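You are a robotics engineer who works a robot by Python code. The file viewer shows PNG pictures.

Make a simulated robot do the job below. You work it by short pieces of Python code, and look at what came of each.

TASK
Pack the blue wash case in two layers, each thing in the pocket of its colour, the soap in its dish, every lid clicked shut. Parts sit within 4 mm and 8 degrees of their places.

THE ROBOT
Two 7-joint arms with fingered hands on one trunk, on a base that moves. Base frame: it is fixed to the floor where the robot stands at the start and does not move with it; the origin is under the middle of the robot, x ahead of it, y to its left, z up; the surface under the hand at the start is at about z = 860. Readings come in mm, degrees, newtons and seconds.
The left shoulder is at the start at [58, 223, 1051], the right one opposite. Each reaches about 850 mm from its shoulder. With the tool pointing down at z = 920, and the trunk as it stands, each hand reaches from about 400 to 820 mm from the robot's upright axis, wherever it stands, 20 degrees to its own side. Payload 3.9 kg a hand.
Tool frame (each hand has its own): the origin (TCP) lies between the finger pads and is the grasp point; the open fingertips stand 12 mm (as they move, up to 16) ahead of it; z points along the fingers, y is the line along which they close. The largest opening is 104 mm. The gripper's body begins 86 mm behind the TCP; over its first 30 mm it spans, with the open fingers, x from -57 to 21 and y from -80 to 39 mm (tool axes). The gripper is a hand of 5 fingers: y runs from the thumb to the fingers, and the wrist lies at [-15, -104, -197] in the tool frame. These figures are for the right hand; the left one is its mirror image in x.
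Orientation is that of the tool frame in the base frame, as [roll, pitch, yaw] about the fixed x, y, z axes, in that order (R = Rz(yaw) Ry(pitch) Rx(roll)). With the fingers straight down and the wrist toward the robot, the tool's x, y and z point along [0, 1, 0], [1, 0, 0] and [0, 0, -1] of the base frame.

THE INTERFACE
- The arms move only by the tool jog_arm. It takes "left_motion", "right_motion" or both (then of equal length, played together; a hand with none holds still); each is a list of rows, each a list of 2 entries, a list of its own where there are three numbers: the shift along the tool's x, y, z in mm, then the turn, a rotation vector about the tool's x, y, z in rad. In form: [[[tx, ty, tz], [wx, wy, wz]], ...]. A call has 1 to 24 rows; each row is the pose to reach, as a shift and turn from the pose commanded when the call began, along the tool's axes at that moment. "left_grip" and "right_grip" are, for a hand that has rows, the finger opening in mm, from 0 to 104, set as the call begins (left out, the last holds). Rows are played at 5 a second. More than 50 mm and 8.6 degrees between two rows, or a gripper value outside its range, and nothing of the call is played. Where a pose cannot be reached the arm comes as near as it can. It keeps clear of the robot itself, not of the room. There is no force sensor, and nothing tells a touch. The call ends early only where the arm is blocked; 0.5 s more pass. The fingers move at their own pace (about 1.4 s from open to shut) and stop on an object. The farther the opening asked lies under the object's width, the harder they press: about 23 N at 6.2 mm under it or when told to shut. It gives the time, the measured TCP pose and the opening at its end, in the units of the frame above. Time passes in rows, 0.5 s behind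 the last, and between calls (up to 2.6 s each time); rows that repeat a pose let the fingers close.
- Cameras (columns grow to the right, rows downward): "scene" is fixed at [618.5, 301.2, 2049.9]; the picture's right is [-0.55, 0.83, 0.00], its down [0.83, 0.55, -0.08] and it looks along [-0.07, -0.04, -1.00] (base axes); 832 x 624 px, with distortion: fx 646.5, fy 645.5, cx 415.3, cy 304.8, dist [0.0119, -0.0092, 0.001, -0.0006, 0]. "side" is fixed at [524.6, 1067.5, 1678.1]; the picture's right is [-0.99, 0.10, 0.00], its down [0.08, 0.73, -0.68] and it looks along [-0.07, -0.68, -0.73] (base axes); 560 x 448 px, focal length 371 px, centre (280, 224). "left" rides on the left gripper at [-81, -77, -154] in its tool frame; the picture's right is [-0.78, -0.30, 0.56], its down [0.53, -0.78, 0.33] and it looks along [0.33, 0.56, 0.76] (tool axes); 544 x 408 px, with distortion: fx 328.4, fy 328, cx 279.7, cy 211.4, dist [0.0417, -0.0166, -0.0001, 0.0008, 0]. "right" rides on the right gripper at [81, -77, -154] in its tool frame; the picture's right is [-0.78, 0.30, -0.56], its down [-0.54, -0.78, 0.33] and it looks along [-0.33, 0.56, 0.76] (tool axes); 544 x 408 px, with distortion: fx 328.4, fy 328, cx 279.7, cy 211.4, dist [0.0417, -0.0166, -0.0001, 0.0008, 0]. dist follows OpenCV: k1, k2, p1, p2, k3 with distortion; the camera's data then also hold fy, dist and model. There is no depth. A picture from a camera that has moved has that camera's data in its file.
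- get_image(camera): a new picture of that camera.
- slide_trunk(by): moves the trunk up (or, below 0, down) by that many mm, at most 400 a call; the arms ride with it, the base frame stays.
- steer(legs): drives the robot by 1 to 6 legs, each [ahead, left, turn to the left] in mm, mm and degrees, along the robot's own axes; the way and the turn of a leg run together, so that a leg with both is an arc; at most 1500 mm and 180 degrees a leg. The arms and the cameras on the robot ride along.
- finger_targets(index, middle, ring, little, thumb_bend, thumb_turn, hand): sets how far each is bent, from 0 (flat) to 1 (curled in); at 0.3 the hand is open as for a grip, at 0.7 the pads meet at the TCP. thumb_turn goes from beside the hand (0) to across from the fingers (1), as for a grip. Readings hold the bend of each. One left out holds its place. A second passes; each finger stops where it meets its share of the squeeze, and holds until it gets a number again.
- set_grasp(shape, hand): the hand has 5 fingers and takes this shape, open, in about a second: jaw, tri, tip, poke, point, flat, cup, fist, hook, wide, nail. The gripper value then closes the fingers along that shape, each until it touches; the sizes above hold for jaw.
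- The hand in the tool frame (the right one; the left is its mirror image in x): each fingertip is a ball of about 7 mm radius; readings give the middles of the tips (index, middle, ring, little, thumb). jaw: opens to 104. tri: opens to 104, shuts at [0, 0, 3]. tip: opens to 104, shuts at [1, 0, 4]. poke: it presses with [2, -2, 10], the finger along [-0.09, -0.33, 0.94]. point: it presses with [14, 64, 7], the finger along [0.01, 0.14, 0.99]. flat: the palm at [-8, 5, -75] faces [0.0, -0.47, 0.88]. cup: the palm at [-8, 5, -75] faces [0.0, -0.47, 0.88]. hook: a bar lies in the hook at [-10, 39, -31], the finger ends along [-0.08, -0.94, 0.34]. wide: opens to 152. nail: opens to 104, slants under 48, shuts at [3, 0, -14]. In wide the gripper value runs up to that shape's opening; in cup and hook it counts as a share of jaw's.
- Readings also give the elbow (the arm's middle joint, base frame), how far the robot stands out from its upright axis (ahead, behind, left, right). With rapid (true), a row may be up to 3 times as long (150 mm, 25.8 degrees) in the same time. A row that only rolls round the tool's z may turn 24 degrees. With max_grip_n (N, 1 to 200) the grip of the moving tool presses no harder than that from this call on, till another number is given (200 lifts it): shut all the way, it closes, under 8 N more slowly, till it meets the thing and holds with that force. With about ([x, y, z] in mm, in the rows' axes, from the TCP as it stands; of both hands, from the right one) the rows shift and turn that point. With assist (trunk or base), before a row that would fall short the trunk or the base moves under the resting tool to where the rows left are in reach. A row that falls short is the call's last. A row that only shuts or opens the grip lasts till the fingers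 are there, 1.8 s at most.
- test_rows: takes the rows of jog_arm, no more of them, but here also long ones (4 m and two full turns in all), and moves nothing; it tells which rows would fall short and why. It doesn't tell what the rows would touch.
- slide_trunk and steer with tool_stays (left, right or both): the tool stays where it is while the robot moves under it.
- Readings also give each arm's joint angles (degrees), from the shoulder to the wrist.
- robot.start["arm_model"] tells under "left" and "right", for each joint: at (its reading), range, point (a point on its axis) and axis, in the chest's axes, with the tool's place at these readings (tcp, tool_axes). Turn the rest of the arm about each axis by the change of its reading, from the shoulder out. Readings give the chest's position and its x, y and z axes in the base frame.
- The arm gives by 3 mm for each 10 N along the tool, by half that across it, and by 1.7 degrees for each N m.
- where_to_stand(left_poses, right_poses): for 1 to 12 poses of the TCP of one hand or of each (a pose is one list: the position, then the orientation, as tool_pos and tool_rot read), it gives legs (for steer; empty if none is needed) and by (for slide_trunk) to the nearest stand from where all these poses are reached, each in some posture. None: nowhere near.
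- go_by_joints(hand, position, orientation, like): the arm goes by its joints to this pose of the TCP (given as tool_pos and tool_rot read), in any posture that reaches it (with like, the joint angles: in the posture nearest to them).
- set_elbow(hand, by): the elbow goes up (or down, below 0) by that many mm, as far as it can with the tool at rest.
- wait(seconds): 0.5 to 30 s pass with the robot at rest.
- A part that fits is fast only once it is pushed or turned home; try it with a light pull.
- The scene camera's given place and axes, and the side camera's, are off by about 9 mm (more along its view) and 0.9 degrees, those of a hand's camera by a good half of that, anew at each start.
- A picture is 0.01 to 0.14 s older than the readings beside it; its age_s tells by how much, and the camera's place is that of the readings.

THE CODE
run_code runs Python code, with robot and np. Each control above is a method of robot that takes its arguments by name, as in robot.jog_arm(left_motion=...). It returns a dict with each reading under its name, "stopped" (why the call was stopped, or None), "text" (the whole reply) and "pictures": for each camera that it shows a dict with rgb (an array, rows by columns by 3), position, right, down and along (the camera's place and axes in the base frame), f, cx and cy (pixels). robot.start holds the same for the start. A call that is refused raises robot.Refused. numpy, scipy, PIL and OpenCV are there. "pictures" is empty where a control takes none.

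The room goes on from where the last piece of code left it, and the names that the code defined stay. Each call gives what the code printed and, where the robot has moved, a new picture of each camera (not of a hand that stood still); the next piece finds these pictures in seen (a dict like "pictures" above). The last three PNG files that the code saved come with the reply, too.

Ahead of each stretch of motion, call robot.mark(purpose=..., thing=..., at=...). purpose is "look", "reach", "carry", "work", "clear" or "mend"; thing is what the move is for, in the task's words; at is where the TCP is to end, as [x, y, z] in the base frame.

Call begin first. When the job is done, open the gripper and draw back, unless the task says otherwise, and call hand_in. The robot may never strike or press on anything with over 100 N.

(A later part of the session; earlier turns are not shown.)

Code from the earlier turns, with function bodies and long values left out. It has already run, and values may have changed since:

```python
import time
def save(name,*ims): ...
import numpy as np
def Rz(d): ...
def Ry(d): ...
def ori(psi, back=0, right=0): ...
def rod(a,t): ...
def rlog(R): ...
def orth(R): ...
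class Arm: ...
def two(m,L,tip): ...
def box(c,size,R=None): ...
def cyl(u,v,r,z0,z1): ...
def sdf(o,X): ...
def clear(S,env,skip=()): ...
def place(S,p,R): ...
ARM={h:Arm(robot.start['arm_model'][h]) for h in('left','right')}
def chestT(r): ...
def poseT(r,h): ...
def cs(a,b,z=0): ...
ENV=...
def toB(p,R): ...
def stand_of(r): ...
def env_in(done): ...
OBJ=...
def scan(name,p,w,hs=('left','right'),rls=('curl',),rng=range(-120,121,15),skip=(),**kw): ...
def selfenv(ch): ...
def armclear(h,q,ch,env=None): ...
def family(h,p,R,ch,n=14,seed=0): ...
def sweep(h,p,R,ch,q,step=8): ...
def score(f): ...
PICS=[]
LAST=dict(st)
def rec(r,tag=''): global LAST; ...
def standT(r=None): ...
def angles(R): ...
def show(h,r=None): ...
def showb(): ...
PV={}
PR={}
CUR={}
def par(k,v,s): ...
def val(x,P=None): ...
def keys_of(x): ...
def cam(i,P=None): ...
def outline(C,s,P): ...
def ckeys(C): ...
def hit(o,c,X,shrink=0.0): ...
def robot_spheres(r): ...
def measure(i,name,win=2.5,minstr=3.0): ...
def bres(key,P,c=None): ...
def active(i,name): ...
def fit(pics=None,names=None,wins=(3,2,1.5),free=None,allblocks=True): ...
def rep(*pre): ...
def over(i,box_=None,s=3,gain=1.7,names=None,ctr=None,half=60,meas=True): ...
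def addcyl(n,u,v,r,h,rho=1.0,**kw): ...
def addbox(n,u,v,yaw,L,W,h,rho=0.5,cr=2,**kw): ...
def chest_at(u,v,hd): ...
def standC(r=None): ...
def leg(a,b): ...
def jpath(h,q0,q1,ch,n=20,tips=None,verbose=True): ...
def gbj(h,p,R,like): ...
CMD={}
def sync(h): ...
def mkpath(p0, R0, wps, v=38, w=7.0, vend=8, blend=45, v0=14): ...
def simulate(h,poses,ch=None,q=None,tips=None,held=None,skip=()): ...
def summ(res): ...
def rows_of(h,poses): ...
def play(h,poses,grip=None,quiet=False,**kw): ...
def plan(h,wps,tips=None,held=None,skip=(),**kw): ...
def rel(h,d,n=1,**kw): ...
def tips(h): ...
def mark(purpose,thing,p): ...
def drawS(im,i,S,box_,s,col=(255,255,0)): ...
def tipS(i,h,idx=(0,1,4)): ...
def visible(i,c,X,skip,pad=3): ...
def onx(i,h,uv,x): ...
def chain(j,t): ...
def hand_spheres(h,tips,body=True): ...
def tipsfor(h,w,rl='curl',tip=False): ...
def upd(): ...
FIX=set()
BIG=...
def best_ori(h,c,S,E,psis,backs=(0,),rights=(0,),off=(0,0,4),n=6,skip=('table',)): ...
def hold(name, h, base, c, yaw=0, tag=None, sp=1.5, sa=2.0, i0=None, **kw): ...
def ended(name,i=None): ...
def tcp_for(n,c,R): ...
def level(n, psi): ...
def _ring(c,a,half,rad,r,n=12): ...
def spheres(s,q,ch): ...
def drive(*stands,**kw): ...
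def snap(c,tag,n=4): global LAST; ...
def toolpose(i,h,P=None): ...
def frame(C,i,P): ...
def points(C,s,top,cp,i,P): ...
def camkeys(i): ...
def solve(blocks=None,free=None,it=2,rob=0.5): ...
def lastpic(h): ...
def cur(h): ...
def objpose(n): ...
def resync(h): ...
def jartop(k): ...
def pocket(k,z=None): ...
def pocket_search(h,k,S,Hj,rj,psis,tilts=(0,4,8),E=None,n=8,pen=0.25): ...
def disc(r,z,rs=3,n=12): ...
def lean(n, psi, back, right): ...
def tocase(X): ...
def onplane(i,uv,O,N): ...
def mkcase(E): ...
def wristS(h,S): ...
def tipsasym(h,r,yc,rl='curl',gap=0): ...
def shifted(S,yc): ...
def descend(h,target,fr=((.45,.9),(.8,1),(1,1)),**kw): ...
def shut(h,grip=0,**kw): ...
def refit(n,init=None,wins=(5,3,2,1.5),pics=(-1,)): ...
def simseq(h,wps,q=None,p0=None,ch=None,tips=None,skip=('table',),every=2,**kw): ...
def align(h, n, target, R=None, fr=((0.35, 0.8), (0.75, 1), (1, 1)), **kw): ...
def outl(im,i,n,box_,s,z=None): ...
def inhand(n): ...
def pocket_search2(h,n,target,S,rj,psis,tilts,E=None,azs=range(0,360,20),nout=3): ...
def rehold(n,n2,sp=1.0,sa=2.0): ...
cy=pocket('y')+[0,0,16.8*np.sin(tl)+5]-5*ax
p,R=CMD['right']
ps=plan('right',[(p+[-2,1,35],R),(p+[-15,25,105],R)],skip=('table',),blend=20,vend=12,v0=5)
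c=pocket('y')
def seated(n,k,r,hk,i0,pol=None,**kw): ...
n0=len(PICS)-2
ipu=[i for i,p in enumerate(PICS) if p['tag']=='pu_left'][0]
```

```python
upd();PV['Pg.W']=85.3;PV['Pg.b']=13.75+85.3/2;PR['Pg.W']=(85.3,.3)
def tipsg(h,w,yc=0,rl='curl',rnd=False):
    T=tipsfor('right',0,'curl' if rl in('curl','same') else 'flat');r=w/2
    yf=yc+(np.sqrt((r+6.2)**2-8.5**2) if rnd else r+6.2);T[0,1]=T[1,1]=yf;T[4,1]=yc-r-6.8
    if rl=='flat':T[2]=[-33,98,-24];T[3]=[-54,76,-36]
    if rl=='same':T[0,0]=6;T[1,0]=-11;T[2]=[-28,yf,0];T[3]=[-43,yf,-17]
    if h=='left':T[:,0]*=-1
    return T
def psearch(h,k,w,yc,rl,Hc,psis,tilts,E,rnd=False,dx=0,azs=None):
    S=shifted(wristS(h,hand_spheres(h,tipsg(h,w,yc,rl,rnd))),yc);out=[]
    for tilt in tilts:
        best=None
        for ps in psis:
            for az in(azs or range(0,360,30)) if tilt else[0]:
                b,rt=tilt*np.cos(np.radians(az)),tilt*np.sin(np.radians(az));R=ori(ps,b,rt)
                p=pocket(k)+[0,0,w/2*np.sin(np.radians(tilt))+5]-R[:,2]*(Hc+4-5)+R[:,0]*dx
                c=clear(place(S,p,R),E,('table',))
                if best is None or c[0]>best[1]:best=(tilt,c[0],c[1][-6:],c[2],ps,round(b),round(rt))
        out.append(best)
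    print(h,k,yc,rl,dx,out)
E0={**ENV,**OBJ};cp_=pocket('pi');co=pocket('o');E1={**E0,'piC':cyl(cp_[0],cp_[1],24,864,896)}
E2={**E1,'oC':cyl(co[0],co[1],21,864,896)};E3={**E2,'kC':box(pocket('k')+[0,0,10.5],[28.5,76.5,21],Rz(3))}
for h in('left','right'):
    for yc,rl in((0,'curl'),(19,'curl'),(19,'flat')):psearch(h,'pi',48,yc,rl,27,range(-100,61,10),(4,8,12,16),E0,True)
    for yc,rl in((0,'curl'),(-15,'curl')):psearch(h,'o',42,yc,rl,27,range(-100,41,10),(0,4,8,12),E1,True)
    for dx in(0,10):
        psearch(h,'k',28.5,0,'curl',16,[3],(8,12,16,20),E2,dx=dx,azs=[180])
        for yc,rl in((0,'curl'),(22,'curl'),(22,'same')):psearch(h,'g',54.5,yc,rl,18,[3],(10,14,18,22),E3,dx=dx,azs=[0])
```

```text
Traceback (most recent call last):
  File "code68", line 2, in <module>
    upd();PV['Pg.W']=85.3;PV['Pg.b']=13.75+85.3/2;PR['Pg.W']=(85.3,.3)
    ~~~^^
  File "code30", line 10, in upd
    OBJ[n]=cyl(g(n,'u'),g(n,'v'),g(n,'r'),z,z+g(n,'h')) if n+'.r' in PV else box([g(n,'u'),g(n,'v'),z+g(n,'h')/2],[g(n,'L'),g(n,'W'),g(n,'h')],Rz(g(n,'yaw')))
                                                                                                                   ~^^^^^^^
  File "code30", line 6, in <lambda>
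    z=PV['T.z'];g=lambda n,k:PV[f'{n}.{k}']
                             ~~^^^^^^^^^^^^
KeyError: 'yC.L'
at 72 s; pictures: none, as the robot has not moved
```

```python
FIX|={'yC','puC','piC','oC','kC','gC','tray'}
upd();PV['Pg.W']=85.3;PV['Pg.b']=13.75+85.3/2;PR['Pg.W']=(85.3,.3)
def tipsg(h,w,yc=0,rl='curl',rnd=False):
    T=tipsfor('right',0,'curl' if rl in('curl','same') else 'flat');r=w/2
    yf=yc+(np.sqrt((r+6.2)**2-8.5**2) if rnd else r+6.2);T[0,1]=T[1,1]=yf;T[4,1]=yc-r-6.8
    if rl=='flat':T[2]=[-33,98,-24];T[3]=[-54,76,-36]
    if rl=='same':T[0,0]=6;T[1,0]=-11;T[2]=[-28,yf,0];T[3]=[-43,yf,-17]
    if h=='left':T[:,0]*=-1
    return T
def psearch(h,k,w,yc,rl,Hc,psis,tilts,E,rnd=False,dx=0,azs=None):
    S=shifted(wristS(h,hand_spheres(h,tipsg(h,w,yc,rl,rnd))),yc);out=[]
    for tilt in tilts:
        best=None
        for ps in psis:
            for az in(azs or range(0,360,30)) if tilt else[0]:
                b,rt=tilt*np.cos(np.radians(az)),tilt*np.sin(np.radians(az));R=ori(ps,b,rt)
                p=pocket(k)+[0,0,w/2*np.sin(np.radians(tilt))+5]-R[:,2]*(Hc+4-5)+R[:,0]*dx
                c=clear(place(S,p,R),E,('table',))
                if best is None or c[0]>best[1]:best=(tilt,c[0],c[1][-6:],c[2],ps,round(b),round(rt))
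        out.append(best)
    print(h,k,yc,rl,dx,out)
E0={**ENV,**OBJ};cp_=pocket('pi');co=pocket('o');E1={**E0,'piC':cyl(cp_[0],cp_[1],24,864,896)}
E2={**E1,'oC':cyl(co[0],co[1],21,864,896)};E3={**E2,'kC':box(pocket('k')+[0,0,10.5],[28.5,76.5,21],Rz(3))}
for h in('left','right'):
    for yc,rl in((0,'curl'),(19,'curl'),(19,'flat')):psearch(h,'pi',48,yc,rl,27,range(-100,61,10),(4,8,12,16),E0,True)
    for yc,rl in((0,'curl'),(-15,'curl')):psearch(h,'o',42,yc,rl,27,range(-100,41,10),(0,4,8,12),E1,True)
    for dx in((0,-10) if h=='left' else(0,)):
        psearch(h,'k',28.5,0,'curl',16,[3],(8,12,16,20),E2,dx=dx,azs=[180])
        for yc,rl in((0,'curl'),(22,'curl'),(22,'same')):psearch(h,'g',54.5,yc,rl,18,[3],(10,14,18,22),E3,dx=dx,azs=[0])
```

```text
left pi 0 curl 0 [(4, -2.4, 'se_far', 4, 60, -2, -3), (8, 2.9, 'wallR', 61, 60, 0, -8), (12, 5.8, 'se_far', 6, 60, 0, -12), (16, 8.1, 'se_far', 6, 60, 0, -16)]
left pi 19 curl 0 [(4, -1.0, 'yC', 8, -50, 2, 3), (8, 0.5, 'wallR', 61, 60, -7, -4), (12, 6.8, 'se_far', 6, 60, -6, -10), (16, 7.8, 'se_far', 6, 60, -8, -14)]
left pi 19 flat 0 [(4, -0.2, 'se_far', 14, -50, 4, 0), (8, 1.6, 'se_far', 15, -50, 8, 0), (12, 6.8, 'se_far', 6, 60, -6, -10), (16, 7.8, 'se_far', 6, 60, -8, -14)]
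left o 0 curl 0 [(0, -5.5, '_right', 4, -40, 0, 0), (4, -2.3, '_right', 4, -40, 0, -4), (8, 0.9, '_right', 4, -40, 0, -8), (12, 3.1, 'ledgeR', 7, -40, 0, -12)]
left o -15 curl 0 [(0, -3.8, 'e_near', 41, -20, 0, 0), (4, -0.6, 'e_near', 43, -20, -3, -2), (8, 2.1, 'e_near', 43, -30, 0, -8), (12, 3.0, '_right', 4, -40, 6, -10)]
left k 0 curl 0 [(8, -8.2, 'e_near', 40, 3, -8, 0), (12, -3.4, 'e_near', 41, 3, -12, 0), (16, -3.0, 'insert', 8, 3, -16, 0), (20, -3.7, 'insert', 8, 3, -20, 0)]
left g 0 curl 0 [(10, -10.1, 'se_far', 14, 3, 10, 0), (14, -7.3, 'se_far', 15, 3, 14, 0), (18, -4.5, 'se_far', 15, 3, 18, 0), (22, -2.4, 'insert', 45, 3, 22, 0)]
left g 22 curl 0 [(10, -2.5, 'se_far', 15, 3, 10, 0), (14, -1.6, 'kC', 44, 3, 14, 0), (18, -2.6, 'kC', 44, 3, 18, 0), (22, -3.3, 'kC', 44, 3, 22, 0)]
left g 22 same 0 [(10, -2.5, 'se_far', 15, 3, 10, 0), (14, -1.6, 'kC', 44, 3, 14, 0), (18, -2.6, 'kC', 44, 3, 18, 0), (22, -3.3, 'kC', 44, 3, 22, 0)]
left k 0 curl -10 [(8, -8.2, 'e_near', 40, 3, -8, 0), (12, -3.4, 'e_near', 41, 3, -12, 0), (16, -3.0, 'insert', 8, 3, -16, 0), (20, -3.7, 'insert', 8, 3, -20, 0)]
left g 0 curl -10 [(10, -10.1, 'se_far', 14, 3, 10, 0), (14, -7.3, 'se_far', 15, 3, 14, 0), (18, -4.5, 'se_far', 15, 3, 18, 0), (22, -2.4, 'insert', 45, 3, 22, 0)]
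left g 22 curl -10 [(10, -2.4, 'se_far', 15, 3, 10, 0), (14, -1.6, 'kC', 44, 3, 14, 0), (18, -2.6, 'kC', 44, 3, 18, 0), (22, -3.3, 'kC', 44, 3, 22, 0)]
left g 22 same -10 [(10, -2.4, 'se_far', 15, 3, 10, 0), (14, -1.6, 'kC', 44, 3, 14, 0), (18, -2.6, 'kC', 44, 3, 18, 0), (22, -3.3, 'kC', 44, 3, 22, 0)]
right pi 0 curl 0 [(4, -0.9, 'yC', 16, -80, 4, 0), (8, 1.7, 'yC', 17, -80, 8, 0), (12, 4.6, 'yC', 17, -80, 12, 0), (16, 7.4, 'insert', 45, -80, 16, 0)]
right pi 19 curl 0 [(4, 1.9, 'se_far', 6, -40, 3, 2), (8, 3.4, 'se_far', 6, -40, 8, 0), (12, 5.6, 'se_far', 8, -40, 12, 0), (16, 7.4, 'insert', 45, -80, 16, 0)]
right pi 19 flat 0 [(4, -1.0, 'yC', 8, -90, 4, 0), (8, 0.9, 'yC', 8, -90, 8, 0), (12, 3.9, 'yC', 8, -90, 12, 0), (16, 7.4, 'insert', 45, -80, 16, 0)]
right o 0 curl 0 [(0, -7.9, '_right', 32, -30, 0, 0), (4, -4.0, '_right', 31, -30, 0, -4), (8, -1.0, '_right', 13, -40, 4, -7), (12, 0.9, 'e_near', 41, -30, 0, -12)]
right o -15 curl 0 [(0, -7.6, '_right', 33, -30, 0, 0), (4, -2.7, 'e_near', 43, 20, -3, -2), (8, 0.5, 'e_near', 43, 30, -7, -4), (12, 0.6, 'e_near', 43, -20, 0, -12)]
right k 0 curl 0 [(8, -8.2, 'e_near', 40, 3, -8, 0), (12, -3.4, 'e_near', 41, 3, -12, 0), (16, -3.0, 'insert', 8, 3, -16, 0), (20, -3.7, 'insert', 8, 3, -20, 0)]
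right g 0 curl 0 [(10, -10.1, 'se_far', 14, 3, 10, 0), (14, -7.3, 'se_far', 15, 3, 14, 0), (18, -4.5, 'se_far', 15, 3, 18, 0), (22, -2.4, 'insert', 45, 3, 22, 0)]
right g 22 curl 0 [(10, -2.4, 'se_far', 15, 3, 10, 0), (14, -1.6, 'kC', 44, 3, 14, 0), (18, -2.6, 'kC', 44, 3, 18, 0), (22, -3.3, 'kC', 44, 3, 22, 0)]
right g 22 same 0 [(10, -2.4, 'se_far', 15, 3, 10, 0), (14, -1.6, 'kC', 44, 3, 14, 0), (18, -2.6, 'kC', 44, 3, 18, 0), (22, -3.3, 'kC', 44, 3, 22, 0)]
at 72 s; pictures: none, as the robot has not moved
```

```python
def quick(h,p,R,stands,E=None):
    # best score over the elbow circle for each stand (simple shoulder-elbow-wrist model)
    E=E or BIG;sg=1 if h=='left' else -1;st_=np.array(stands,float);hd=np.radians(st_[:,2]);fw=np.c_[np.cos(hd),np.sin(hd),0*hd];lf=np.c_[-np.sin(hd),np.cos(hd),0*hd]
    S=np.c_[st_[:,:2],np.full(len(hd),1260.)]+11*fw+sg*224*lf;W=p+R@np.array([15*sg,-104,-197.]);ha=R@np.array([0,.727,.687])
    d=W-S;D=np.linalg.norm(d,axis=1);n=d/D[:,None];L1,L2=328,303;a=(L1*L1-L2*L2+D*D)/(2*D);r=np.sqrt(np.maximum(L1*L1-a*a,0))
    e1=np.array([0,0,1.])-n*n[:,2:];e1/=np.linalg.norm(e1,axis=1,keepdims=True);e2=np.cross(n,e1);ph=np.radians(np.arange(0,360,15))
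    El=S[:,None]+n[:,None]*a[:,None,None]+r[:,None,None]*(np.cos(ph)[None,:,None]*e1[:,None]+np.sin(ph)[None,:,None]*e2[:,None])
    up=(El-S[:,None])/L1;fo=(W-El)/L2;j6=np.degrees(np.arccos(np.clip(fo@ha,-1,1)));j2=np.degrees(np.arcsin(np.clip((up*lf[:,None]).sum(-1)*sg,-1,1)))
    sc=np.minimum((115-j6)*2.5,(j2+23)*2.5);sc=np.minimum(sc,(j6-8)*4);sc=np.minimum(sc,np.minimum((622-D)*1.5,(D-235)*1.2)[:,None]);sc=np.minimum(sc,(0.62-up[...,2])*200)
    for f,rad,seg in((.5,55,0),(.8,55,0),(1.05,58,0),(.25,48,1),(.5,48,1),(.75,48,1),(1,55,1)):
        X=(S[:,None]+(El-S[:,None])*f if seg==0 else El+(W-El)*f).reshape(-1,3)
        for o in E.values():sc=np.minimum(sc,(sdf(o,X)-rad).reshape(sc.shape))
        ch_=np.c_[st_[:,:2],np.full(len(hd),1200.)]-45*fw;Y=X.reshape(len(hd),-1,3)-ch_[:,None];q=np.abs(np.stack([(Y*fw[:,None]).sum(-1),(Y*lf[:,None]).sum(-1),Y[...,2]],-1))-[115,145,300]
        if seg or f>.7:sc=np.minimum(sc,np.linalg.norm(np.maximum(q,0),axis=-1)+np.minimum(q.max(-1),0)-rad+15)
    return sc.max(1)
GRID=np.array([(u,v,hd) for u in range(0,261,40) for v in range(-60,741,50) for hd in range(-50,51,10)])
def scan2(name,h,p,w,psis,skip=(),**kw):
    S=wristS(h,hand_spheres(h,tipsfor(h,w)));return [(ps,clear(place(S,np.array(p,float),ori(ps,**kw)),{**ENV,**OBJ},('table',name)+tuple(skip))[0]) for ps in psis]
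g=lambda n,z:[PV[n+'.u'],PV[n+'.v'],z];RR_=range(-120,121,15)
CAND={'pilid':(g('pilid',871.5),56,RR_),'pijar':(g('pijar',892),44,RR_),'olid':(g('olid',871.5),50,RR_),'ojar':(g('ojar',892),38,RR_),'glid':(g('glid',871.5),64,[106,-74]),'soap':(g('soap',880),50,[15]),'dish':(g('dish',884),58,[-35]),'trim':(g('trim',880),38,[103,-77]),'floss':(g('floss',872),46,[2,92,-88]),'clid':(g('clid',888),26,[0]),'comb':([873,101,871.5],36,[110,-70]),'brush':([386,131,872],26,[0]),'pumice':([629,-82,873],42,[0]),'balm':([687,-313,873],26,[75,-105]),'paste':(g('paste',879),34,[89,-91])}
t0=time.time()
for n,(p_,w,psis) in CAND.items():
    for h in('left','right'):
        o=[]
        for ps,c in scan2(n,h,p_,w,psis,skip=('glid',) if n=='pilid' else('pin',) if 0 else()):
            if c>-3 or len(psis)<4:
                s_=quick(h,np.array(p_,float),ori(ps),GRID);j=s_.argmax();o.append('%d:%d/%d%s'%(ps,c,s_[j],'' if len(psis)>3 else str(GRID[j].tolist())))
        print(n,h,' '.join(o))
print(time.time()-t0)
```

```text
pilid left -120:9/149 -105:8/152 -90:6/152 -75:4/152 -60:1/152 60:5/19 75:-1/-4
pilid right -120:11/98 -105:16/97 -90:14/97 -75:15/95 -60:6/102 -45:-1/106 120:-2/0
pijar left -120:29/103 -105:30/103 -90:31/85 -75:32/89 -60:33/72 -45:26/49 -30:20/31 -15:17/18 0:15/12 15:13/12 30:16/18 45:28/30 60:32/47 75:31/70 90:29/80 105:27/81 120:26/88
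pijar right -120:27/106 -105:27/95 -90:29/83 -75:30/70 -60:32/47 -45:27/30 -30:21/18 -15:15/12 0:13/12 15:17/18 30:20/31 45:26/49 60:21/72 75:32/84 90:31/91 105:31/116 120:28/107
olid left 30:-2/90 45:1/76
olid right -45:1/76 -30:-2/90
ojar left -120:36/120 -105:33/104 -90:32/86 -75:20/65 75:14/11 90:28/34 105:31/60 120:33/85
ojar right -120:37/102 -105:33/84 -90:32/63 -75:33/41 -60:20/17 90:2/62 105:27/78 120:29/98
glid left 106:8/27[0, -60, -50] -74:29/152[0, 140, -30]
glid right 106:5/2[0, 40, 50] -74:26/92[80, 490, 50]
soap left 15:12/70[40, 490, -50]
soap right 15:17/73[160, 690, 50]
dish left -35:13/91[120, 340, -50]
dish right -35:20/109[120, 740, 50]
trim left 103:-7/53[160, 190, -50] -77:32/70[120, 540, -50]
trim right 103:26/23[160, 490, 50] -77:30/99[120, 740, 50]
floss left 2:-35/-36[0, -60, -50] 92:11/43[200, -60, -50] -88:5/63[120, 540, -50]
floss right 2:-32/-35[0, -60, 50] 92:10/70[240, -60, 50] -88:3/37[80, 740, 50]
clid left 0:69/69[200, -60, -50]
clid right 0:72/69[200, 90, 50]
comb left 110:-37/17[160, -60, -50] -70:23/60[160, -60, -50]
comb right 110:-7/-10[160, 40, 50] -70:19/88[120, 290, 50]
brush left 0:1/142[0, -60, 10]
brush right 0:1/163[0, 440, -10]
pumice left 0:-10/-13[0, -60, -20]
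pumice right 0:-8/16[0, -60, 0]
balm left 75:-73/-76[80, -60, -50] -105:-13/100[120, -60, -50]
balm right 75:-81/-84[80, -60, 50] -105:-9/118[120, 240, 50]
paste left 89:10/91[160, -60, -50] -91:9/102[160, -10, -40]
paste right 89:10/110[200, 190, 50] -91:9/94[160, 340, 40]
20.834407806396484
at 72 s; pictures: none, as the robot has not moved
```

```python
def tr(k,z): 
    x=Rz(PV['tr.yaw'])@np.array([PV[f'Q{k}.a'],PV[f'Q{k}.b'],0]);return np.array([PV['tr.u']+x[0],PV['tr.v']+x[1],z])
GRID=np.array([(u,v,hd) for u in range(-40,261,30) for v in range(-80,601,40) for hd in range(-60,21,10)])
SETS={'case':[(pocket('pi')+[-15,15,32],ori(-45,16,0)),(pocket('o')+[0,0,32],ori(-40,0,-10)),(pocket('k')+[5,0,25],ori(3,-16,0)),(pocket('g')+[-25,0,25],ori(3,16,0)),(pocket('g')+[-25,0,120],ori(3,16,0)),(cs(0,0,930),ori(-87)),(cs(0,0,965),ori(3))],
'tray':[(tr('brush',874),ori(1)),(tr('comb',874),ori(1)),(tr('balm',874),ori(1)),(tr('pumice',874),ori(1)),(tr('floss',874),ori(-88)),(np.array([812,-222,885.]),ori(-88)),(np.array([687,-313,873.]),ori(-105)),(np.array([629,-82,873.]),ori(0,0,12)),(np.array(g('paste',879)),ori(-91))],
'left':[(np.array(g('olid',872)),ori(45)),(np.array(g('ojar',892)),ori(-95)),(np.array(g('soap',880)),ori(15)),(np.array(g('dish',884)),ori(-35)),(np.array(g('trim',880)),ori(-77)),(np.array(g('floss',872)),ori(-88))],
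'leftnear':[(np.array(g('pilid',872)),ori(-100)),(np.array(g('glid',872)),ori(-74))],'pijar':[(np.array(g('pijar',892)),ori(-90))],'comb':[(np.array([873,101,872.]),ori(-70))],'clid':[(np.array(g('clid',888)),ori(0))]}
QS={}
for n,L_ in SETS.items():
    M=np.array([quick('left',p_,R_,GRID) for p_,R_ in L_]);QS[n]=M;m=M.min(0);print(n)
    for j in np.argsort(-m)[:5]:print('   ',GRID[j],M[:,j].round().astype(int))
```

```text
case
    [-40 -80 -30] [ 64  94 111  83  65  68  92]
    [-40 -80 -20] [64 88 99 78 76 68 79]
    [-40 -40 -30] [ 64  94 109  75  65  66  84]
    [-40  80 -50] [ 64  94 114  79  69  64  90]
    [-40 -40 -20] [64 70 87 74 71 70 65]
tray
    [230 -40 -50] [99 68 97 92 42 76 77 27 84]
    [230 -40 -60] [95 68 97 96 42 79 69 27 84]
    [230   0 -50] [96 68 94 99 40 82 83 27 78]
    [230   0 -60] [98 68 99 92 42 83 74 27 89]
    [230  40 -60] [96 68 96 97 42 81 79 27 89]
left
    [260 520 -60] [77 93 70 92 71 64]
    [260 520 -50] [77 93 70 92 71 64]
    [260 560 -60] [77 93 70 92 71 64]
    [260 280 -30] [77 93 70 92 71 64]
    [260 480 -40] [65 93 70 92 71 64]
leftnear
    [-10 400 -20] [153 152]
    [-40 400 -30] [153 152]
    [ 80 360   0] [151 151]
    [ 50 360 -10] [153 150]
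    [-40 440 -30] [153 150]
pijar
    [260 520 -60] [109]
    [260 480 -60] [104]
    [260 480 -50] [96]
    [260 440 -50] [95]
    [230 520 -60] [90]
comb
    [200 240 -50] [60]
    [260 160 -60] [60]
    [260 160 -50] [60]
    [260 160 -40] [60]
    [260 480 -60] [60]
clid
    [260 200 -40] [69]
    [260 200 -30] [69]
    [260 560 -50] [69]
    [260 440 -40] [69]
    [260 440 -50] [69]
at 72 s; pictures: none, as the robot has not moved
```

```python
def chest_at(u,v,hd):
    R=Rz(hd); return np.array([u,v,0])+R@np.array([-28,2,1260.5]),R
SB=(20,380,-10);ch=chest_at(*SB);q0=np.array(LAST['right_joint angles'])
for q1 in([0,9,0,22,0,-10,0],[-5,9,0,30,60,-10,0],[-5,8,-10,30,80,-15,10]):
    q1=np.array(q1,float);t,R,P_,A=ARM['right'].fk(q1,chest_at(0,0,0));S=np.vstack([place(hand_spheres('right',LAST['right_fingertips']),t,R),ARM['right'].spheres(q1,chest_at(0,0,0))])
    low=S[S[:,2]<800];print(q1,'tcp',t.round(),'x',(S[:,0]-S[:,3]).min().round(),(S[:,0]+S[:,3]).max().round(),'y',(S[:,1]-S[:,3]).min().round(),(low[:,1]+low[:,3]).max().round(),'z',(S[:,2]-S[:,3]).min().round())
    o=jpath('right',q0,q1,ch,verbose=False);X=np.array([x[0] for x in o]);d=(X[-1]-X[0])/np.linalg.norm(X[-1]-X[0]);print('  dev',np.linalg.norm(np.cross(X-X[0],d),axis=1).max().round(),min(x[1] for x in o),min(x[2] for x in o),X[::4].tolist())
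print(LAST['left_joint angles'])
for st_ in((20,380,-10),(60,340,-10),(60,340,-25),(100,330,-20)):
    ch=chest_at(*st_)
    for ps_ in(-90,-105):
        F=sweep('left',np.array(g('pilid',872)),ori(ps_),ch,[40,60,-50,100,30,-50,40],10);print(st_,ps_,[(f[0].round().astype(int).tolist(),round(f[2][0])) for f in F[::5]])
```

```text
[  0.   9.   0.  22.   0. -10.   0.] tcp [ 138. -338.  430.] x -44.0 243.0 y -398.0 -202.0 z 401.0
  dev 334.0 (-8.9, 'table') (-109.0, 'table') [[208.0, -205.0, 997.0], [340.0, -289.0, 1031.0], [472.0, -293.0, 1006.0], [511.0, -273.0, 874.0], [394.0, -203.0, 636.0], [97.0, 23.0, 430.0]]
[ -5.   9.   0.  30.  60. -10.   0.] tcp [ 181. -276.  447.] x -69.0 226.0 y -384.0 -233.0 z 411.0
  dev 323.0 (-9.0, 'table') (-107.9, 'table') [[208.0, -205.0, 997.0], [341.0, -257.0, 1019.0], [471.0, -229.0, 980.0], [516.0, -184.0, 854.0], [419.0, -112.0, 642.0], [150.0, 77.0, 447.0]]
[ -5.   8. -10.  30.  80. -15.  10.] tcp [ 184. -196.  457.] x -69.0 236.0 y -333.0 -175.0 z 392.0
  dev 302.0 (-9.9, 'table') (-107.5, 'table') [[208.0, -205.0, 997.0], [331.0, -246.0, 1000.0], [453.0, -206.0, 941.0], [495.0, -135.0, 811.0], [407.0, -35.0, 620.0], [167.0, 155.0, 457.0]]
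[-2.7, 119.1, 29.2, 80.2, 114.4, -80.7, 4.9]
(20, 380, -10) -90 [([94, 41, -137, 79, 159, -35, -91], 149), ([68, 50, -91, 79, 116, -50, -68], 151), ([38, 39, -38, 79, 83, -75, -63], 132), ([29, 10, 6, 79, 45, -104, -77], 60)]
(20, 380, -10) -105 [([91, 39, -131, 71, 155, -48, -101], 145), ([64, 45, -82, 71, 114, -64, -82], 148), ([39, 31, -30, 71, 78, -90, -79], 115)]
(60, 340, -10) -90 [([97, 51, -138, 89, 152, -32, -91], 152), ([66, 59, -91, 89, 115, -48, -68], 151), ([31, 49, -37, 89, 88, -72, -63], 150), ([21, 17, 6, 89, 54, -105, -74], 76)]
(60, 340, -10) -105 [([97, 45, -141, 82, 158, -43, -106], 152), ([68, 55, -92, 82, 120, -58, -84], 151), ([36, 45, -38, 82, 90, -82, -78], 143)]
(60, 340, -25) -90 [([102, 77, -142, 101, 136, -30, -81], 152), ([56, 81, -88, 101, 119, -38, -70], 151), ([10, 75, -33, 101, 105, -49, -64], 152), ([-3, 43, 9, 101, 77, -84, -63], 109)]
(60, 340, -25) -105 [([101, 71, -142, 95, 143, -40, -98], 152), ([58, 77, -88, 95, 123, -50, -85], 151), ([15, 70, -33, 95, 106, -64, -77], 151), ([5, 38, 10, 95, 75, -99, -77], 84)]
(100, 330, -20) -90 [([102, 74, -142, 105, 132, -28, -78], 151), ([57, 79, -89, 105, 113, -38, -66], 151), ([11, 73, -34, 105, 100, -51, -61], 152), ([-3, 40, 8, 105, 75, -87, -63], 98)]
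(100, 330, -20) -105 [([102, 69, -143, 100, 140, -38, -96], 152), ([59, 76, -89, 100, 119, -49, -82], 151), ([16, 68, -34, 100, 102, -65, -75], 151), ([4, 35, 8, 100, 73, -101, -76], 74)]
at 72 s; pictures: none, as the robot has not moved
```

```python
def ride(h,stand):
    # pose of a hand after the base has gone to stand
    a=standC();p,R=poseT(LAST,h);M=Rz(stand[2]-a[2]);return M@(p-[a[0],a[1],0])+[stand[0],stand[1],0],M@R
def rob(stand,p,R=None):
    M=Rz(stand[2]);return (M@np.array(p,float)+[stand[0],stand[1],0],M@R)
SB=(40,350,-15);ch=chest_at(*SB);P0=ride('right',SB);print(P0[0])
for wl in([([330,-450,880],ori(5,0)),([270,-340,620],ori(20,-25)),([150,-275,450],ori(30,-35))],
          [([380,-400,930],ori(10,0)),([330,-310,640],ori(30,-15)),([170,-260,450],ori(40,-30))]):
    print();q,e=simseq('right',[rob(SB,*w) for w in wl],p0=P0,ch=ch,blend=80,v=48,w=8,vend=15,every=3)
    t,R,P_,A=ARM['right'].fk(q,chest_at(0,0,0));S=np.vstack([place(hand_spheres('right',LAST['right_fingertips']),t,R),ARM['right'].spheres(q,chest_at(0,0,0))]);print('elbow',P_[3].round(),'wrist',P_[5].round(),'ext',[(hd,round(((S[:,:3]@Rz(hd).T)[:,1]-S[:,3]).min())) for hd in(0,-30,-50)])
```

```text
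[ 177.11 -246.13  995.64]

   [ 183. -240.  986.] [  87  121 -110  120   67  -18   13] e0 (134.1, 'wallR', 43) (72.0, 'wallR', 35)
   [ 226. -185.  901.] [  96  105 -129  116   50  -24   31] e0 (159.1, 'wallR', 42) (92.4, 'case_near', 26)
   [ 231. -125.  784.] [  84   78 -139  107   21  -20   70] e0 (119.4, 'wallR', 23) (97.7, 'case_near', 26)
   [216. -68. 663.] [  65   55 -137   90   17  -19   82] e0 (105.1, 'table', 43) (159.0, 'brush', 59)
   [173. -10. 551.] [  48   35 -137   69   20  -15   84] e0 (118.0, 'table', 42) (188.3, 'brush', 60)
   [120.  39. 461.] [  32   17 -143   40   40   -7   71] e0 (74.6, 'chest', 0) (266.5, 'brush', 60)
   [114.  46. 450.] [  29   14 -144   33   61   -5   52] e0 (65.0, 'chest', 0) (277.4, 'brush', 60)
elbow [ 153. -293.  973.] wrist [ 181. -274.  672.] ext [(0, -364), (-30, -400), (-50, -378)]

   [ 187. -238.  991.] [  87  121 -110  120   67  -19   13] e0 (135.6, 'wallR', 43) (74.3, 'wallR', 35)
   [ 266. -166.  947.] [  94  101 -118  120   55  -31   29] e0 (155.2, 'wallR', 23) (62.5, 'case_near', 26)
   [ 296. -105.  843.] [  86   79 -128  111   40  -25   48] e0 (119.0, 'wallR', 23) (4.9, 'case_near', 26)
   [284. -59. 709.] [  64   59 -124   93   22  -18   64] e0 (81.6, 'table', 43) (94.9, 'case_left', 46)
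   [240. -10. 588.] [  48   43 -123   74   18  -15   66] e0 (83.0, 'table', 43) (142.2, 'brush', 60)
   [160.  40. 481.] [  33   25 -127   48   20  -10   66] e0 (93.7, 'chest', 0) (237.0, 'brush', 60)
   [137.  55. 450.] [  28   16 -137   34   28   -4   67] e0 (66.9, 'chest', 0) (269.8, 'brush', 60)
elbow [ 150. -297.  972.] wrist [ 186. -266.  673.] ext [(0, -368), (-30, -403), (-50, -377)]
at 72 s; pictures: none, as the robot has not moved
```

```python
SB=(40,350,-15)
# check the ride: hand and arm of both sides against the room along the way
def ridecheck(stands,n=8,extra=None):
    a0=standC();S0=robot_spheres(LAST)
    if extra is not None:S0=np.vstack([S0,extra])
    L=(S0[:,:3]-[a0[0],a0[1],0])@Rz(a0[2]);a=a0;out=[]
    for b in stands:
        l=leg(np.array(a,float),np.array(b,float));best=(1e9,)
        for f in np.linspace(0,1,n+1)[1:]:
            t=l[2]*f;x=np.array(a[:2])+Rz(a[2]+t/2)[:2,:2]@np.array(l[:2])*f*np.sinc(np.radians(t)/2/np.pi)
            best=min(best,clear(np.c_[L@Rz(a[2]+t).T+[x[0],x[1],0],S0[:,3]],{**ENV,**OBJ})+(round(f,2),))
        out.append(best);a=b
    print('ride',out)
ENV['table']=box([657,340,PV['T.z']-100],[618,1450,200]);ridecheck([SB])
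mark('reach','pink lid',g('pilid',872))
r=drive(SB);_=snap('left','SB');_=snap('right','SB');resync('right');SBn=standC()
wl=[([330,-450,880],ori(5,0)),([240,-345,640],ori(20,-25)),([30,-290,450],ori(35,-45))]
ps=plan('right',[rob(SBn,*w) for w in wl],blend=90,v=48,w=8,vend=15)
print(robot.test_rows(right_motion=rows_of('right',ps))['text'][:400])
q=simulate('right',ps)[-1]['q'];t,R,P_,A=ARM['right'].fk(q,chest_at(0,0,0));S=np.vstack([place(hand_spheres('right',LAST['right_fingertips']),t,R),ARM['right'].spheres(q,chest_at(0,0,0))]);print('elbow',P_[3].round(),'wrist',P_[5].round(),'ext',[(hd,round(((S[:,:3]@Rz(hd).T)[:,1]-S[:,3]).min())) for hd in(0,-30,-50)])
```

```text
ride [(39.6, 'wallR', 147, np.float64(0.12))]
now [ 38.5 352.9 -15. ]
rows 18 ikerr 0.0 margin 2 arm (68.2, 'chest', 17) hand (20.0, 'table', 5) held (999, '', 0) other 336 qend [  24   16 -145   41   42  -14   66]
every row is in reach
right fingertips at the last pose, as now bent (base frame): [[-6.0, 79.0, 419.0], [4.0, 66.0, 419.0], [64.0, 82.0, 399.0], [71.0, 61.0, 423.0], [-35.0, 51.0, 460.0]]
elbow [ 125. -302.  963.] wrist [  92. -266.  664.] ext [(0, -373), (-30, -394), (-50, -362)]
at 74 s; pictures: scene, right, left, side
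```

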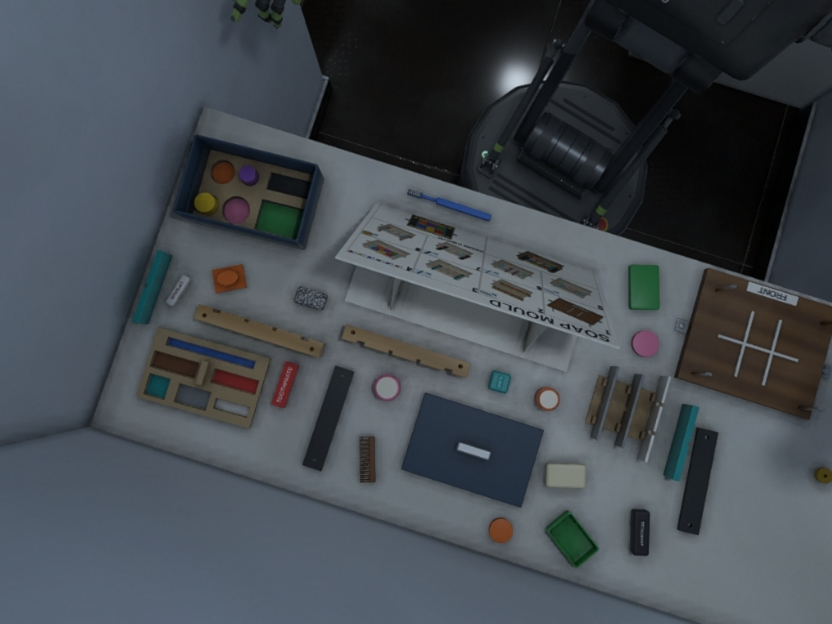

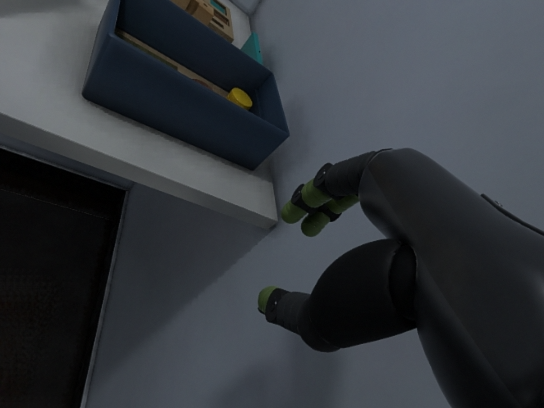

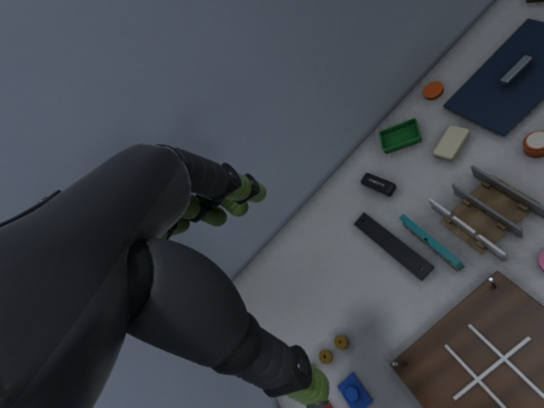

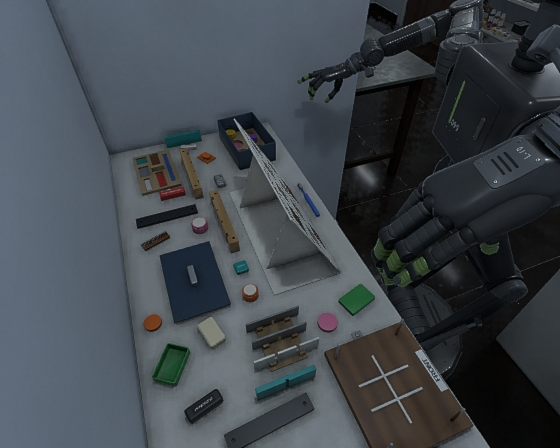

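```python
fit(pics=[-2,-1],wins=(3,2,1.5));resync('left');resync('right');upd()
PV['pilid.r']=24;PR['pilid.r']=(24,0.15);PV['pilid.h']=10.5;PR['pilid.h']=(10.5,.4);CUR['pilid'].update(lw=0.15);fit(names=['pilid'],wins=(2,1.5));rep('pilid');upd()
wl=[([285,-450,880],ori(5,0)),([200,-340,630],ori(20,-25)),([25,-272,422],ori(35,-45))]
psR=plan('right',[rob(SBn,*w) for w in wl],blend=90,v=48,w=8,vend=15)
q=simulate('right',psR)[-1]['q'];t,R,P_,A=ARM['right'].fk(q,chest_at(0,0,0));S=np.vstack([place(hand_spheres('right',LAST['right_fingertips']),t,R),ARM['right'].spheres(q,chest_at(0,0,0))]);print('elbow',P_[3].round(),'wrist',P_[5].round(),'ext',[(hd,round(((S[:,:3]@Rz(hd).T)[:,1]-S[:,3]).min())) for hd in(0,-30,-50)])
print(robot.test_rows(right_motion=rows_of('right',psR))['text'][:300])
print(scan2('pilid','left',g('pilid',871.5),56,range(-130,-50,10)))
Rg=ori(-100);pg=np.array(g('pilid',871.5))
q,e=simseq('left',[(pg+[5,40,200],ori(-85)),(pg+[0,0,60],Rg),(pg,Rg)],tips=tipsfor('left',58),skip=('table','pilid'),blend=60,v=45,w=8,vend=8,every=3)
```

```text
pilid.u=527.71(0.34) v=517.67(0.24) r=23.42(0.07) h=9.88(0.28)
rows 18 ikerr 0.0 margin 2 arm (40.6, 'chest', 17) hand (62.0, 'table', 5) held (999, '', 0) other 336 qend [  12    7 -137   15   92  -11   10]
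elbow [  66. -252.  938.] wrist [  87. -248.  636.] ext [(0, -322), (-30, -322), (-50, -284)]
every row is in reach
right fingertips at the last pose, as now bent (base frame): [[-11.0, 98.0, 391.0], [-1.0, 84.0, 391.0], [59.0, 101.0, 372.0], [66.0, 80.0, 395.0], [-40.0, 70.0, 433.0]]
[(-130, 8.0), (-120, 9.9), (-110, 8.4), (-100, 7.5), (-90, 6.1), (-80, 5.8), (-70, 3.7), (-60, 1.9)]
   [ 554.  711. 1369.] [ -3 118  29  82 114 -80   3] e0 (162.6, 'wallL', 23) (279.3, 'wallL', 60)
   [ 548.  667. 1283.] [ -7 108  29  94 116 -73  -9] e0 (141.9, 'wallL', 23) (275.6, 'board', 8)
   [ 541.  615. 1182.] [-21 105  30 100 124 -63 -31] e0 (142.1, 'wallL', 23) (178.7, 'board', 6)
   [ 534.  564. 1080.] [-44 112  34  99 137 -53 -60] e0 (169.6, 'wallL', 23) (105.1, 'board', 13)
   [529. 526. 960.] [-63 127  29  92 157 -42 -93] e0 (155.8, 'pin1', 34) (39.5, 'pin1', 44)
   [528. 518. 879.] [-63 132  20 100 157 -25 -96] e48 (120.0, 'pin1', 35) (14.6, 'rack', 31)
   [528. 518. 872.] [-63 133  20 101 157 -24 -96] e52 (117.5, 'pin1', 35) (7.5, 'rack', 31)
at 74 s; pictures: scene, side
```

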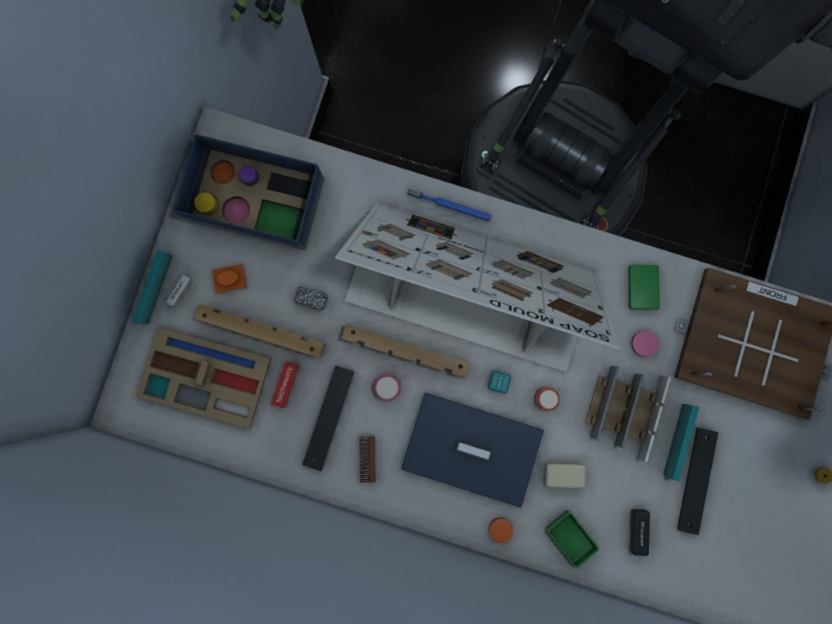

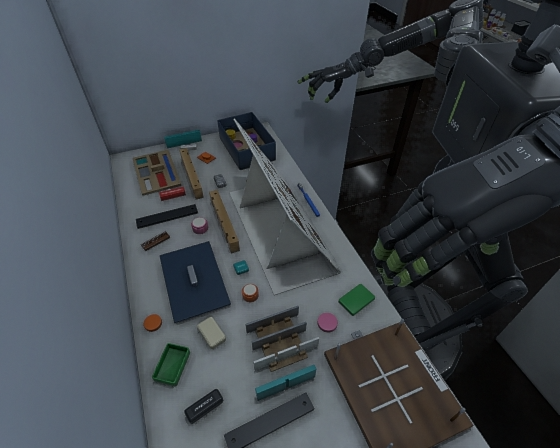

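```python
mark('clear','right hand to rest',psR[-1][0]);play('right',psR);showb()
ch=chestT(LAST);q0=np.array(LAST['left_joint angles'])
for p1,R1 in(([530,540,1060],ori(-90)),([530,560,1120],ori(-75))):
    F=sweep('left',np.array(p1,float),R1,ch,[70,55,-85,90,115,-55,-65],8)
    for tj in(-60,-85):
        f=min(F,key=lambda f:abs(f[0][2]-tj));o=jpath('left',q0,f[0],ch,verbose=False);X=np.array([x[0] for x in o]);d=(X[-1]-X[0])/np.linalg.norm(X[-1]-X[0])
        print(p1,f[0].round(),f[3].round(),'dev',np.linalg.norm(np.cross(X-X[0],d),axis=1).max().round(),'zmin',X[:,2].min(),min(x[1] for x in o),min(x[2] for x in o))
```

```text
right p [ -7.9  83.4 422.2] ang [ 20.  -45.1   0.1] w 43.6 q [  11   10 -118   18   70  -14   13] elb [ 35.  83. 939.] clr (46.8, 'chest', 0)
   lag [-0.3  -0.22  0.2 ] [ 0.06  0.13 -0.03]
stand [ 47.3 354.2 -14.9] chest [  13.8  364.5 1260.2] [-15.    0.   -0.1] [-374.0, 17.0] [479.0, 316.0, 577.0, 329.0] t 78.8
[530, 540, 1060] [ 68.  70. -63.  98. 112. -73. -51.] [ 306.  827. 1222.] dev 130.0 zmin 1060.0 (116.1, 'wallL') (69.7, 'board')
[530, 540, 1060] [ 82.  71. -81.  98. 117. -68. -54.] [ 305.  830. 1248.] dev 133.0 zmin 1060.0 (114.4, 'wallL') (69.7, 'board')
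[530, 560, 1120] [ 74.  75. -61. 103. 110. -73. -34.] [ 284.  844. 1244.] dev 117.0 zmin 1120.0 (114.8, 'wallL') (96.1, 'board')
[530, 560, 1120] [ 97.  77. -88. 103. 115. -68. -36.] [ 280.  847. 1273.] dev 126.0 zmin 1120.0 (112.2, 'wallL') (96.1, 'board')
at 79 s; pictures: scene, right, side
```

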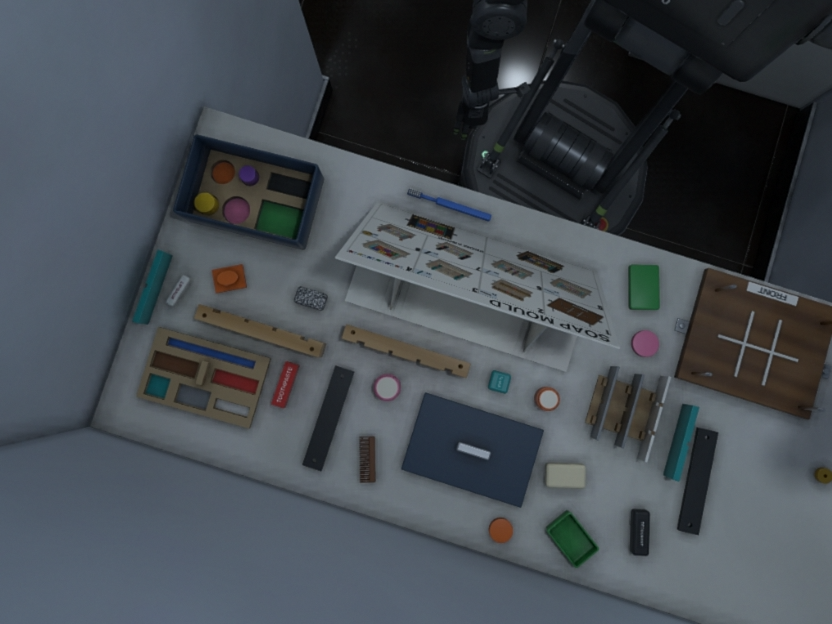

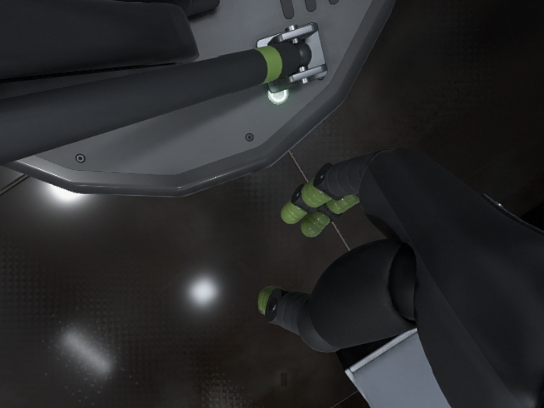

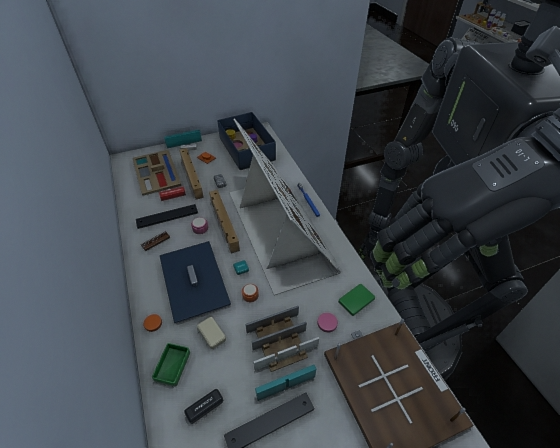

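```python
mark('reach','pink lid',g('pilid',872))
r=gbj('left',[530,560,1120],ori(-75),[92,77,-82,103,114,-69,-35]);r=rec(robot.set_grasp(shape='tri',hand='left'),'tri');tips('left');_=snap('left','L_hi')
CUR['tipleft']['t']=(len(PICS)-1,len(PICS)+1)
fit(pics=[-1],wins=(4,3,2,1.5));rep('left','T','pilid','glid');resync('left');upd()
Rg=ori(-105);pg=np.array(g('pilid',PV['T.z']+11))
ps=plan('left',[(pg+[0,8,110],ori(-100)),(pg+[0,0,45],Rg),(pg+[0,0,18],Rg)],tips=tipsfor('left',60),skip=('table','pilid'),blend=40,vend=7)
save('a.png',over(-1,None,2.4,1.8))
```

```text
left p [ 531.5  560.8 1120.6] ang [-75.1   0.2  -0.1] w 103.7 q [ 88  77 -77 103 113 -70 -35] elb [ 284.  849. 1264.] clr (152.6, 'wallL', 24)
left bend [0.31, 0.3, 0.92, 0.92, 0.3, 0.97] tips [[-7.9, 57.7, 3.2], [8.6, 58.9, 3.9], [25.1, -8.3, -49.2], [35.6, -9.3, -54.8], [0.0, -58.3, 1.6]] w 102.0
left.0=4.34(0.21) 1=2.88(0.19) 2=2.37(0.44) 3=-0.51(0.05) 4=0.02(0.04) 5=-0.74(0.04)
T.z=860.06(0.25)
pilid.u=528.18(0.31) v=517.65(0.23) r=23.46(0.06) h=9.98(0.27)
glid.u=430.02(0.32) v=487.89(0.23) yaw=16.01(0.15) L=82.66(0.17) W=54.58(0.17) h=7.62(0.40)
rows 10 ikerr 0.0 margin 41 arm (86.3, 'pin1', 9) hand (20.8, 'mould', 9) held (999, '', 0) other 336 qend [ 65  60 -86  84 118 -60 -81]
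at 84 s; pictures: scene, left, side, a.png
```

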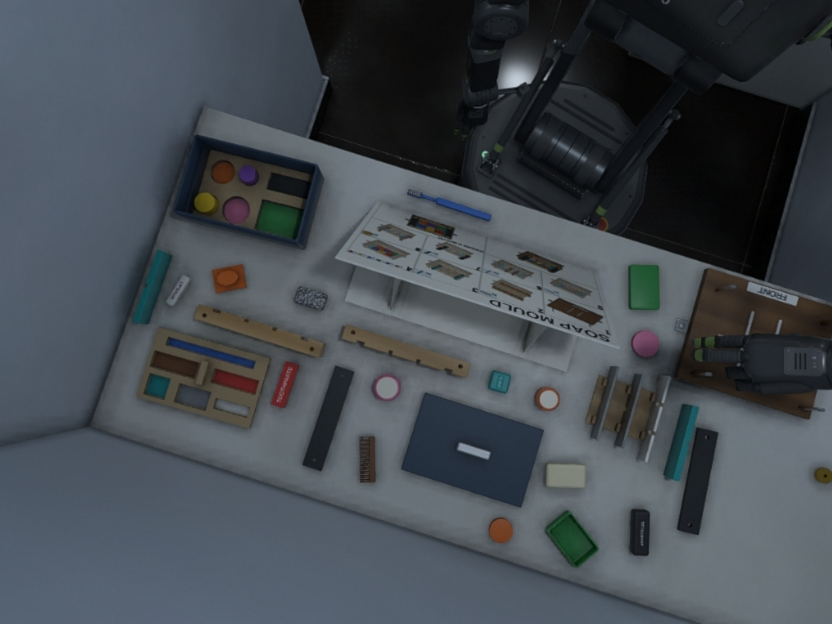

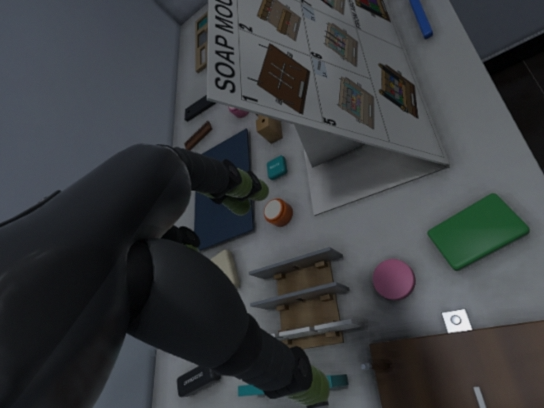

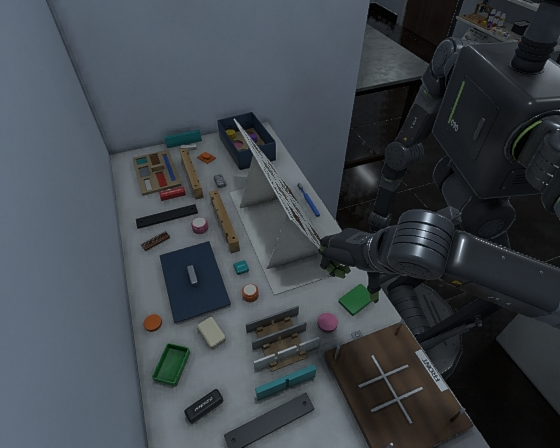

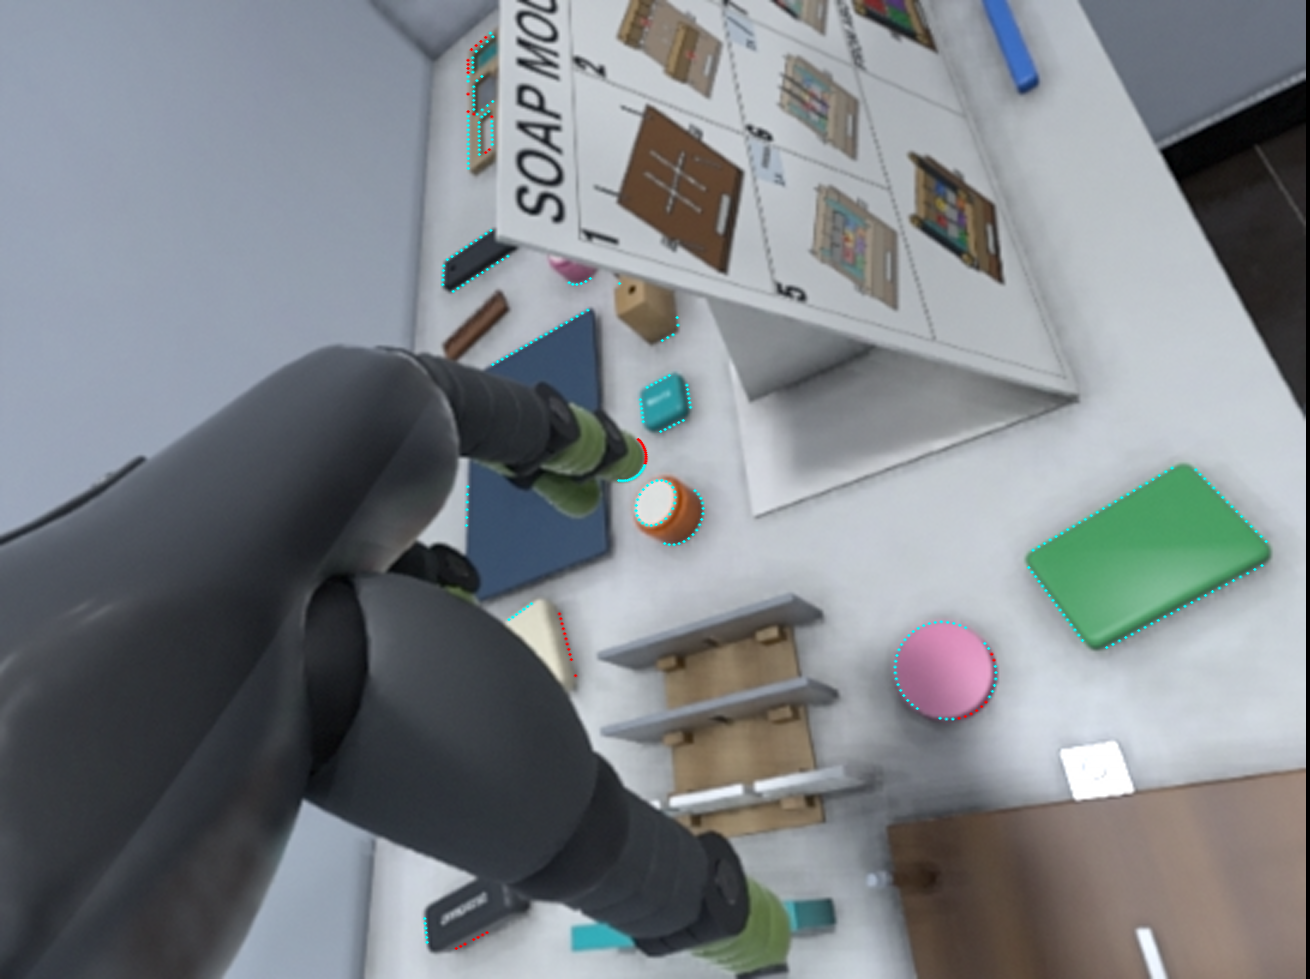

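```python
ENV['rack']=box([645,513,882],[165,128,44])
play('left',ps,grip=60);_=snap('left','pilid_lo');tips('left');CUR['pilid']['pol']=(1,-1,0.3)
fit(pics=[-1],wins=(3,2,1.5));rep('left','T','pilid','glid');print(cur('left')[0]-CMD['left'][0])
bx=(200,160,544,400);save('a.png',drawS(over(-1,bx,4,1.8),-1,tipS(-1,'left'),bx,4))
```

```text
left p [530.6 518.  887.5] ang [-104.6   -0.2    0.3] w 60.8 q [ 65  60 -86  85 117 -59 -80] elb [ 340.  786. 1184.] clr (153.9, 'board', 43)
   lag [ 2.45  0.35 -1.56] [ 0.12 -0.34  0.4 ]
left bend [0.47, 0.47, 0.95, 0.96, 0.47, 1.0] tips [[-9.0, 36.0, 4.6], [9.7, 36.8, 4.0], [25.3, -6.9, -55.5], [37.3, -9.0, -62.2], [-0.1, -37.5, 3.0]] w 60.8
left.0=4.62(0.19) 1=3.03(0.18) 2=2.62(0.39) 3=-0.54(0.04) 4=0.07(0.04) 5=-0.75(0.04)
T.z=860.20(0.24)
pilid.u=528.25(0.27) v=517.45(0.22) r=23.47(0.06) h=10.46(0.22)
glid.u=430.15(0.28) v=487.82(0.22) yaw=15.93(0.13) L=82.54(0.15) W=54.43(0.15) h=8.16(0.33)
[ 1.48 -0.44 -2.31]
at 86 s; pictures: scene, left, side, a.png
```

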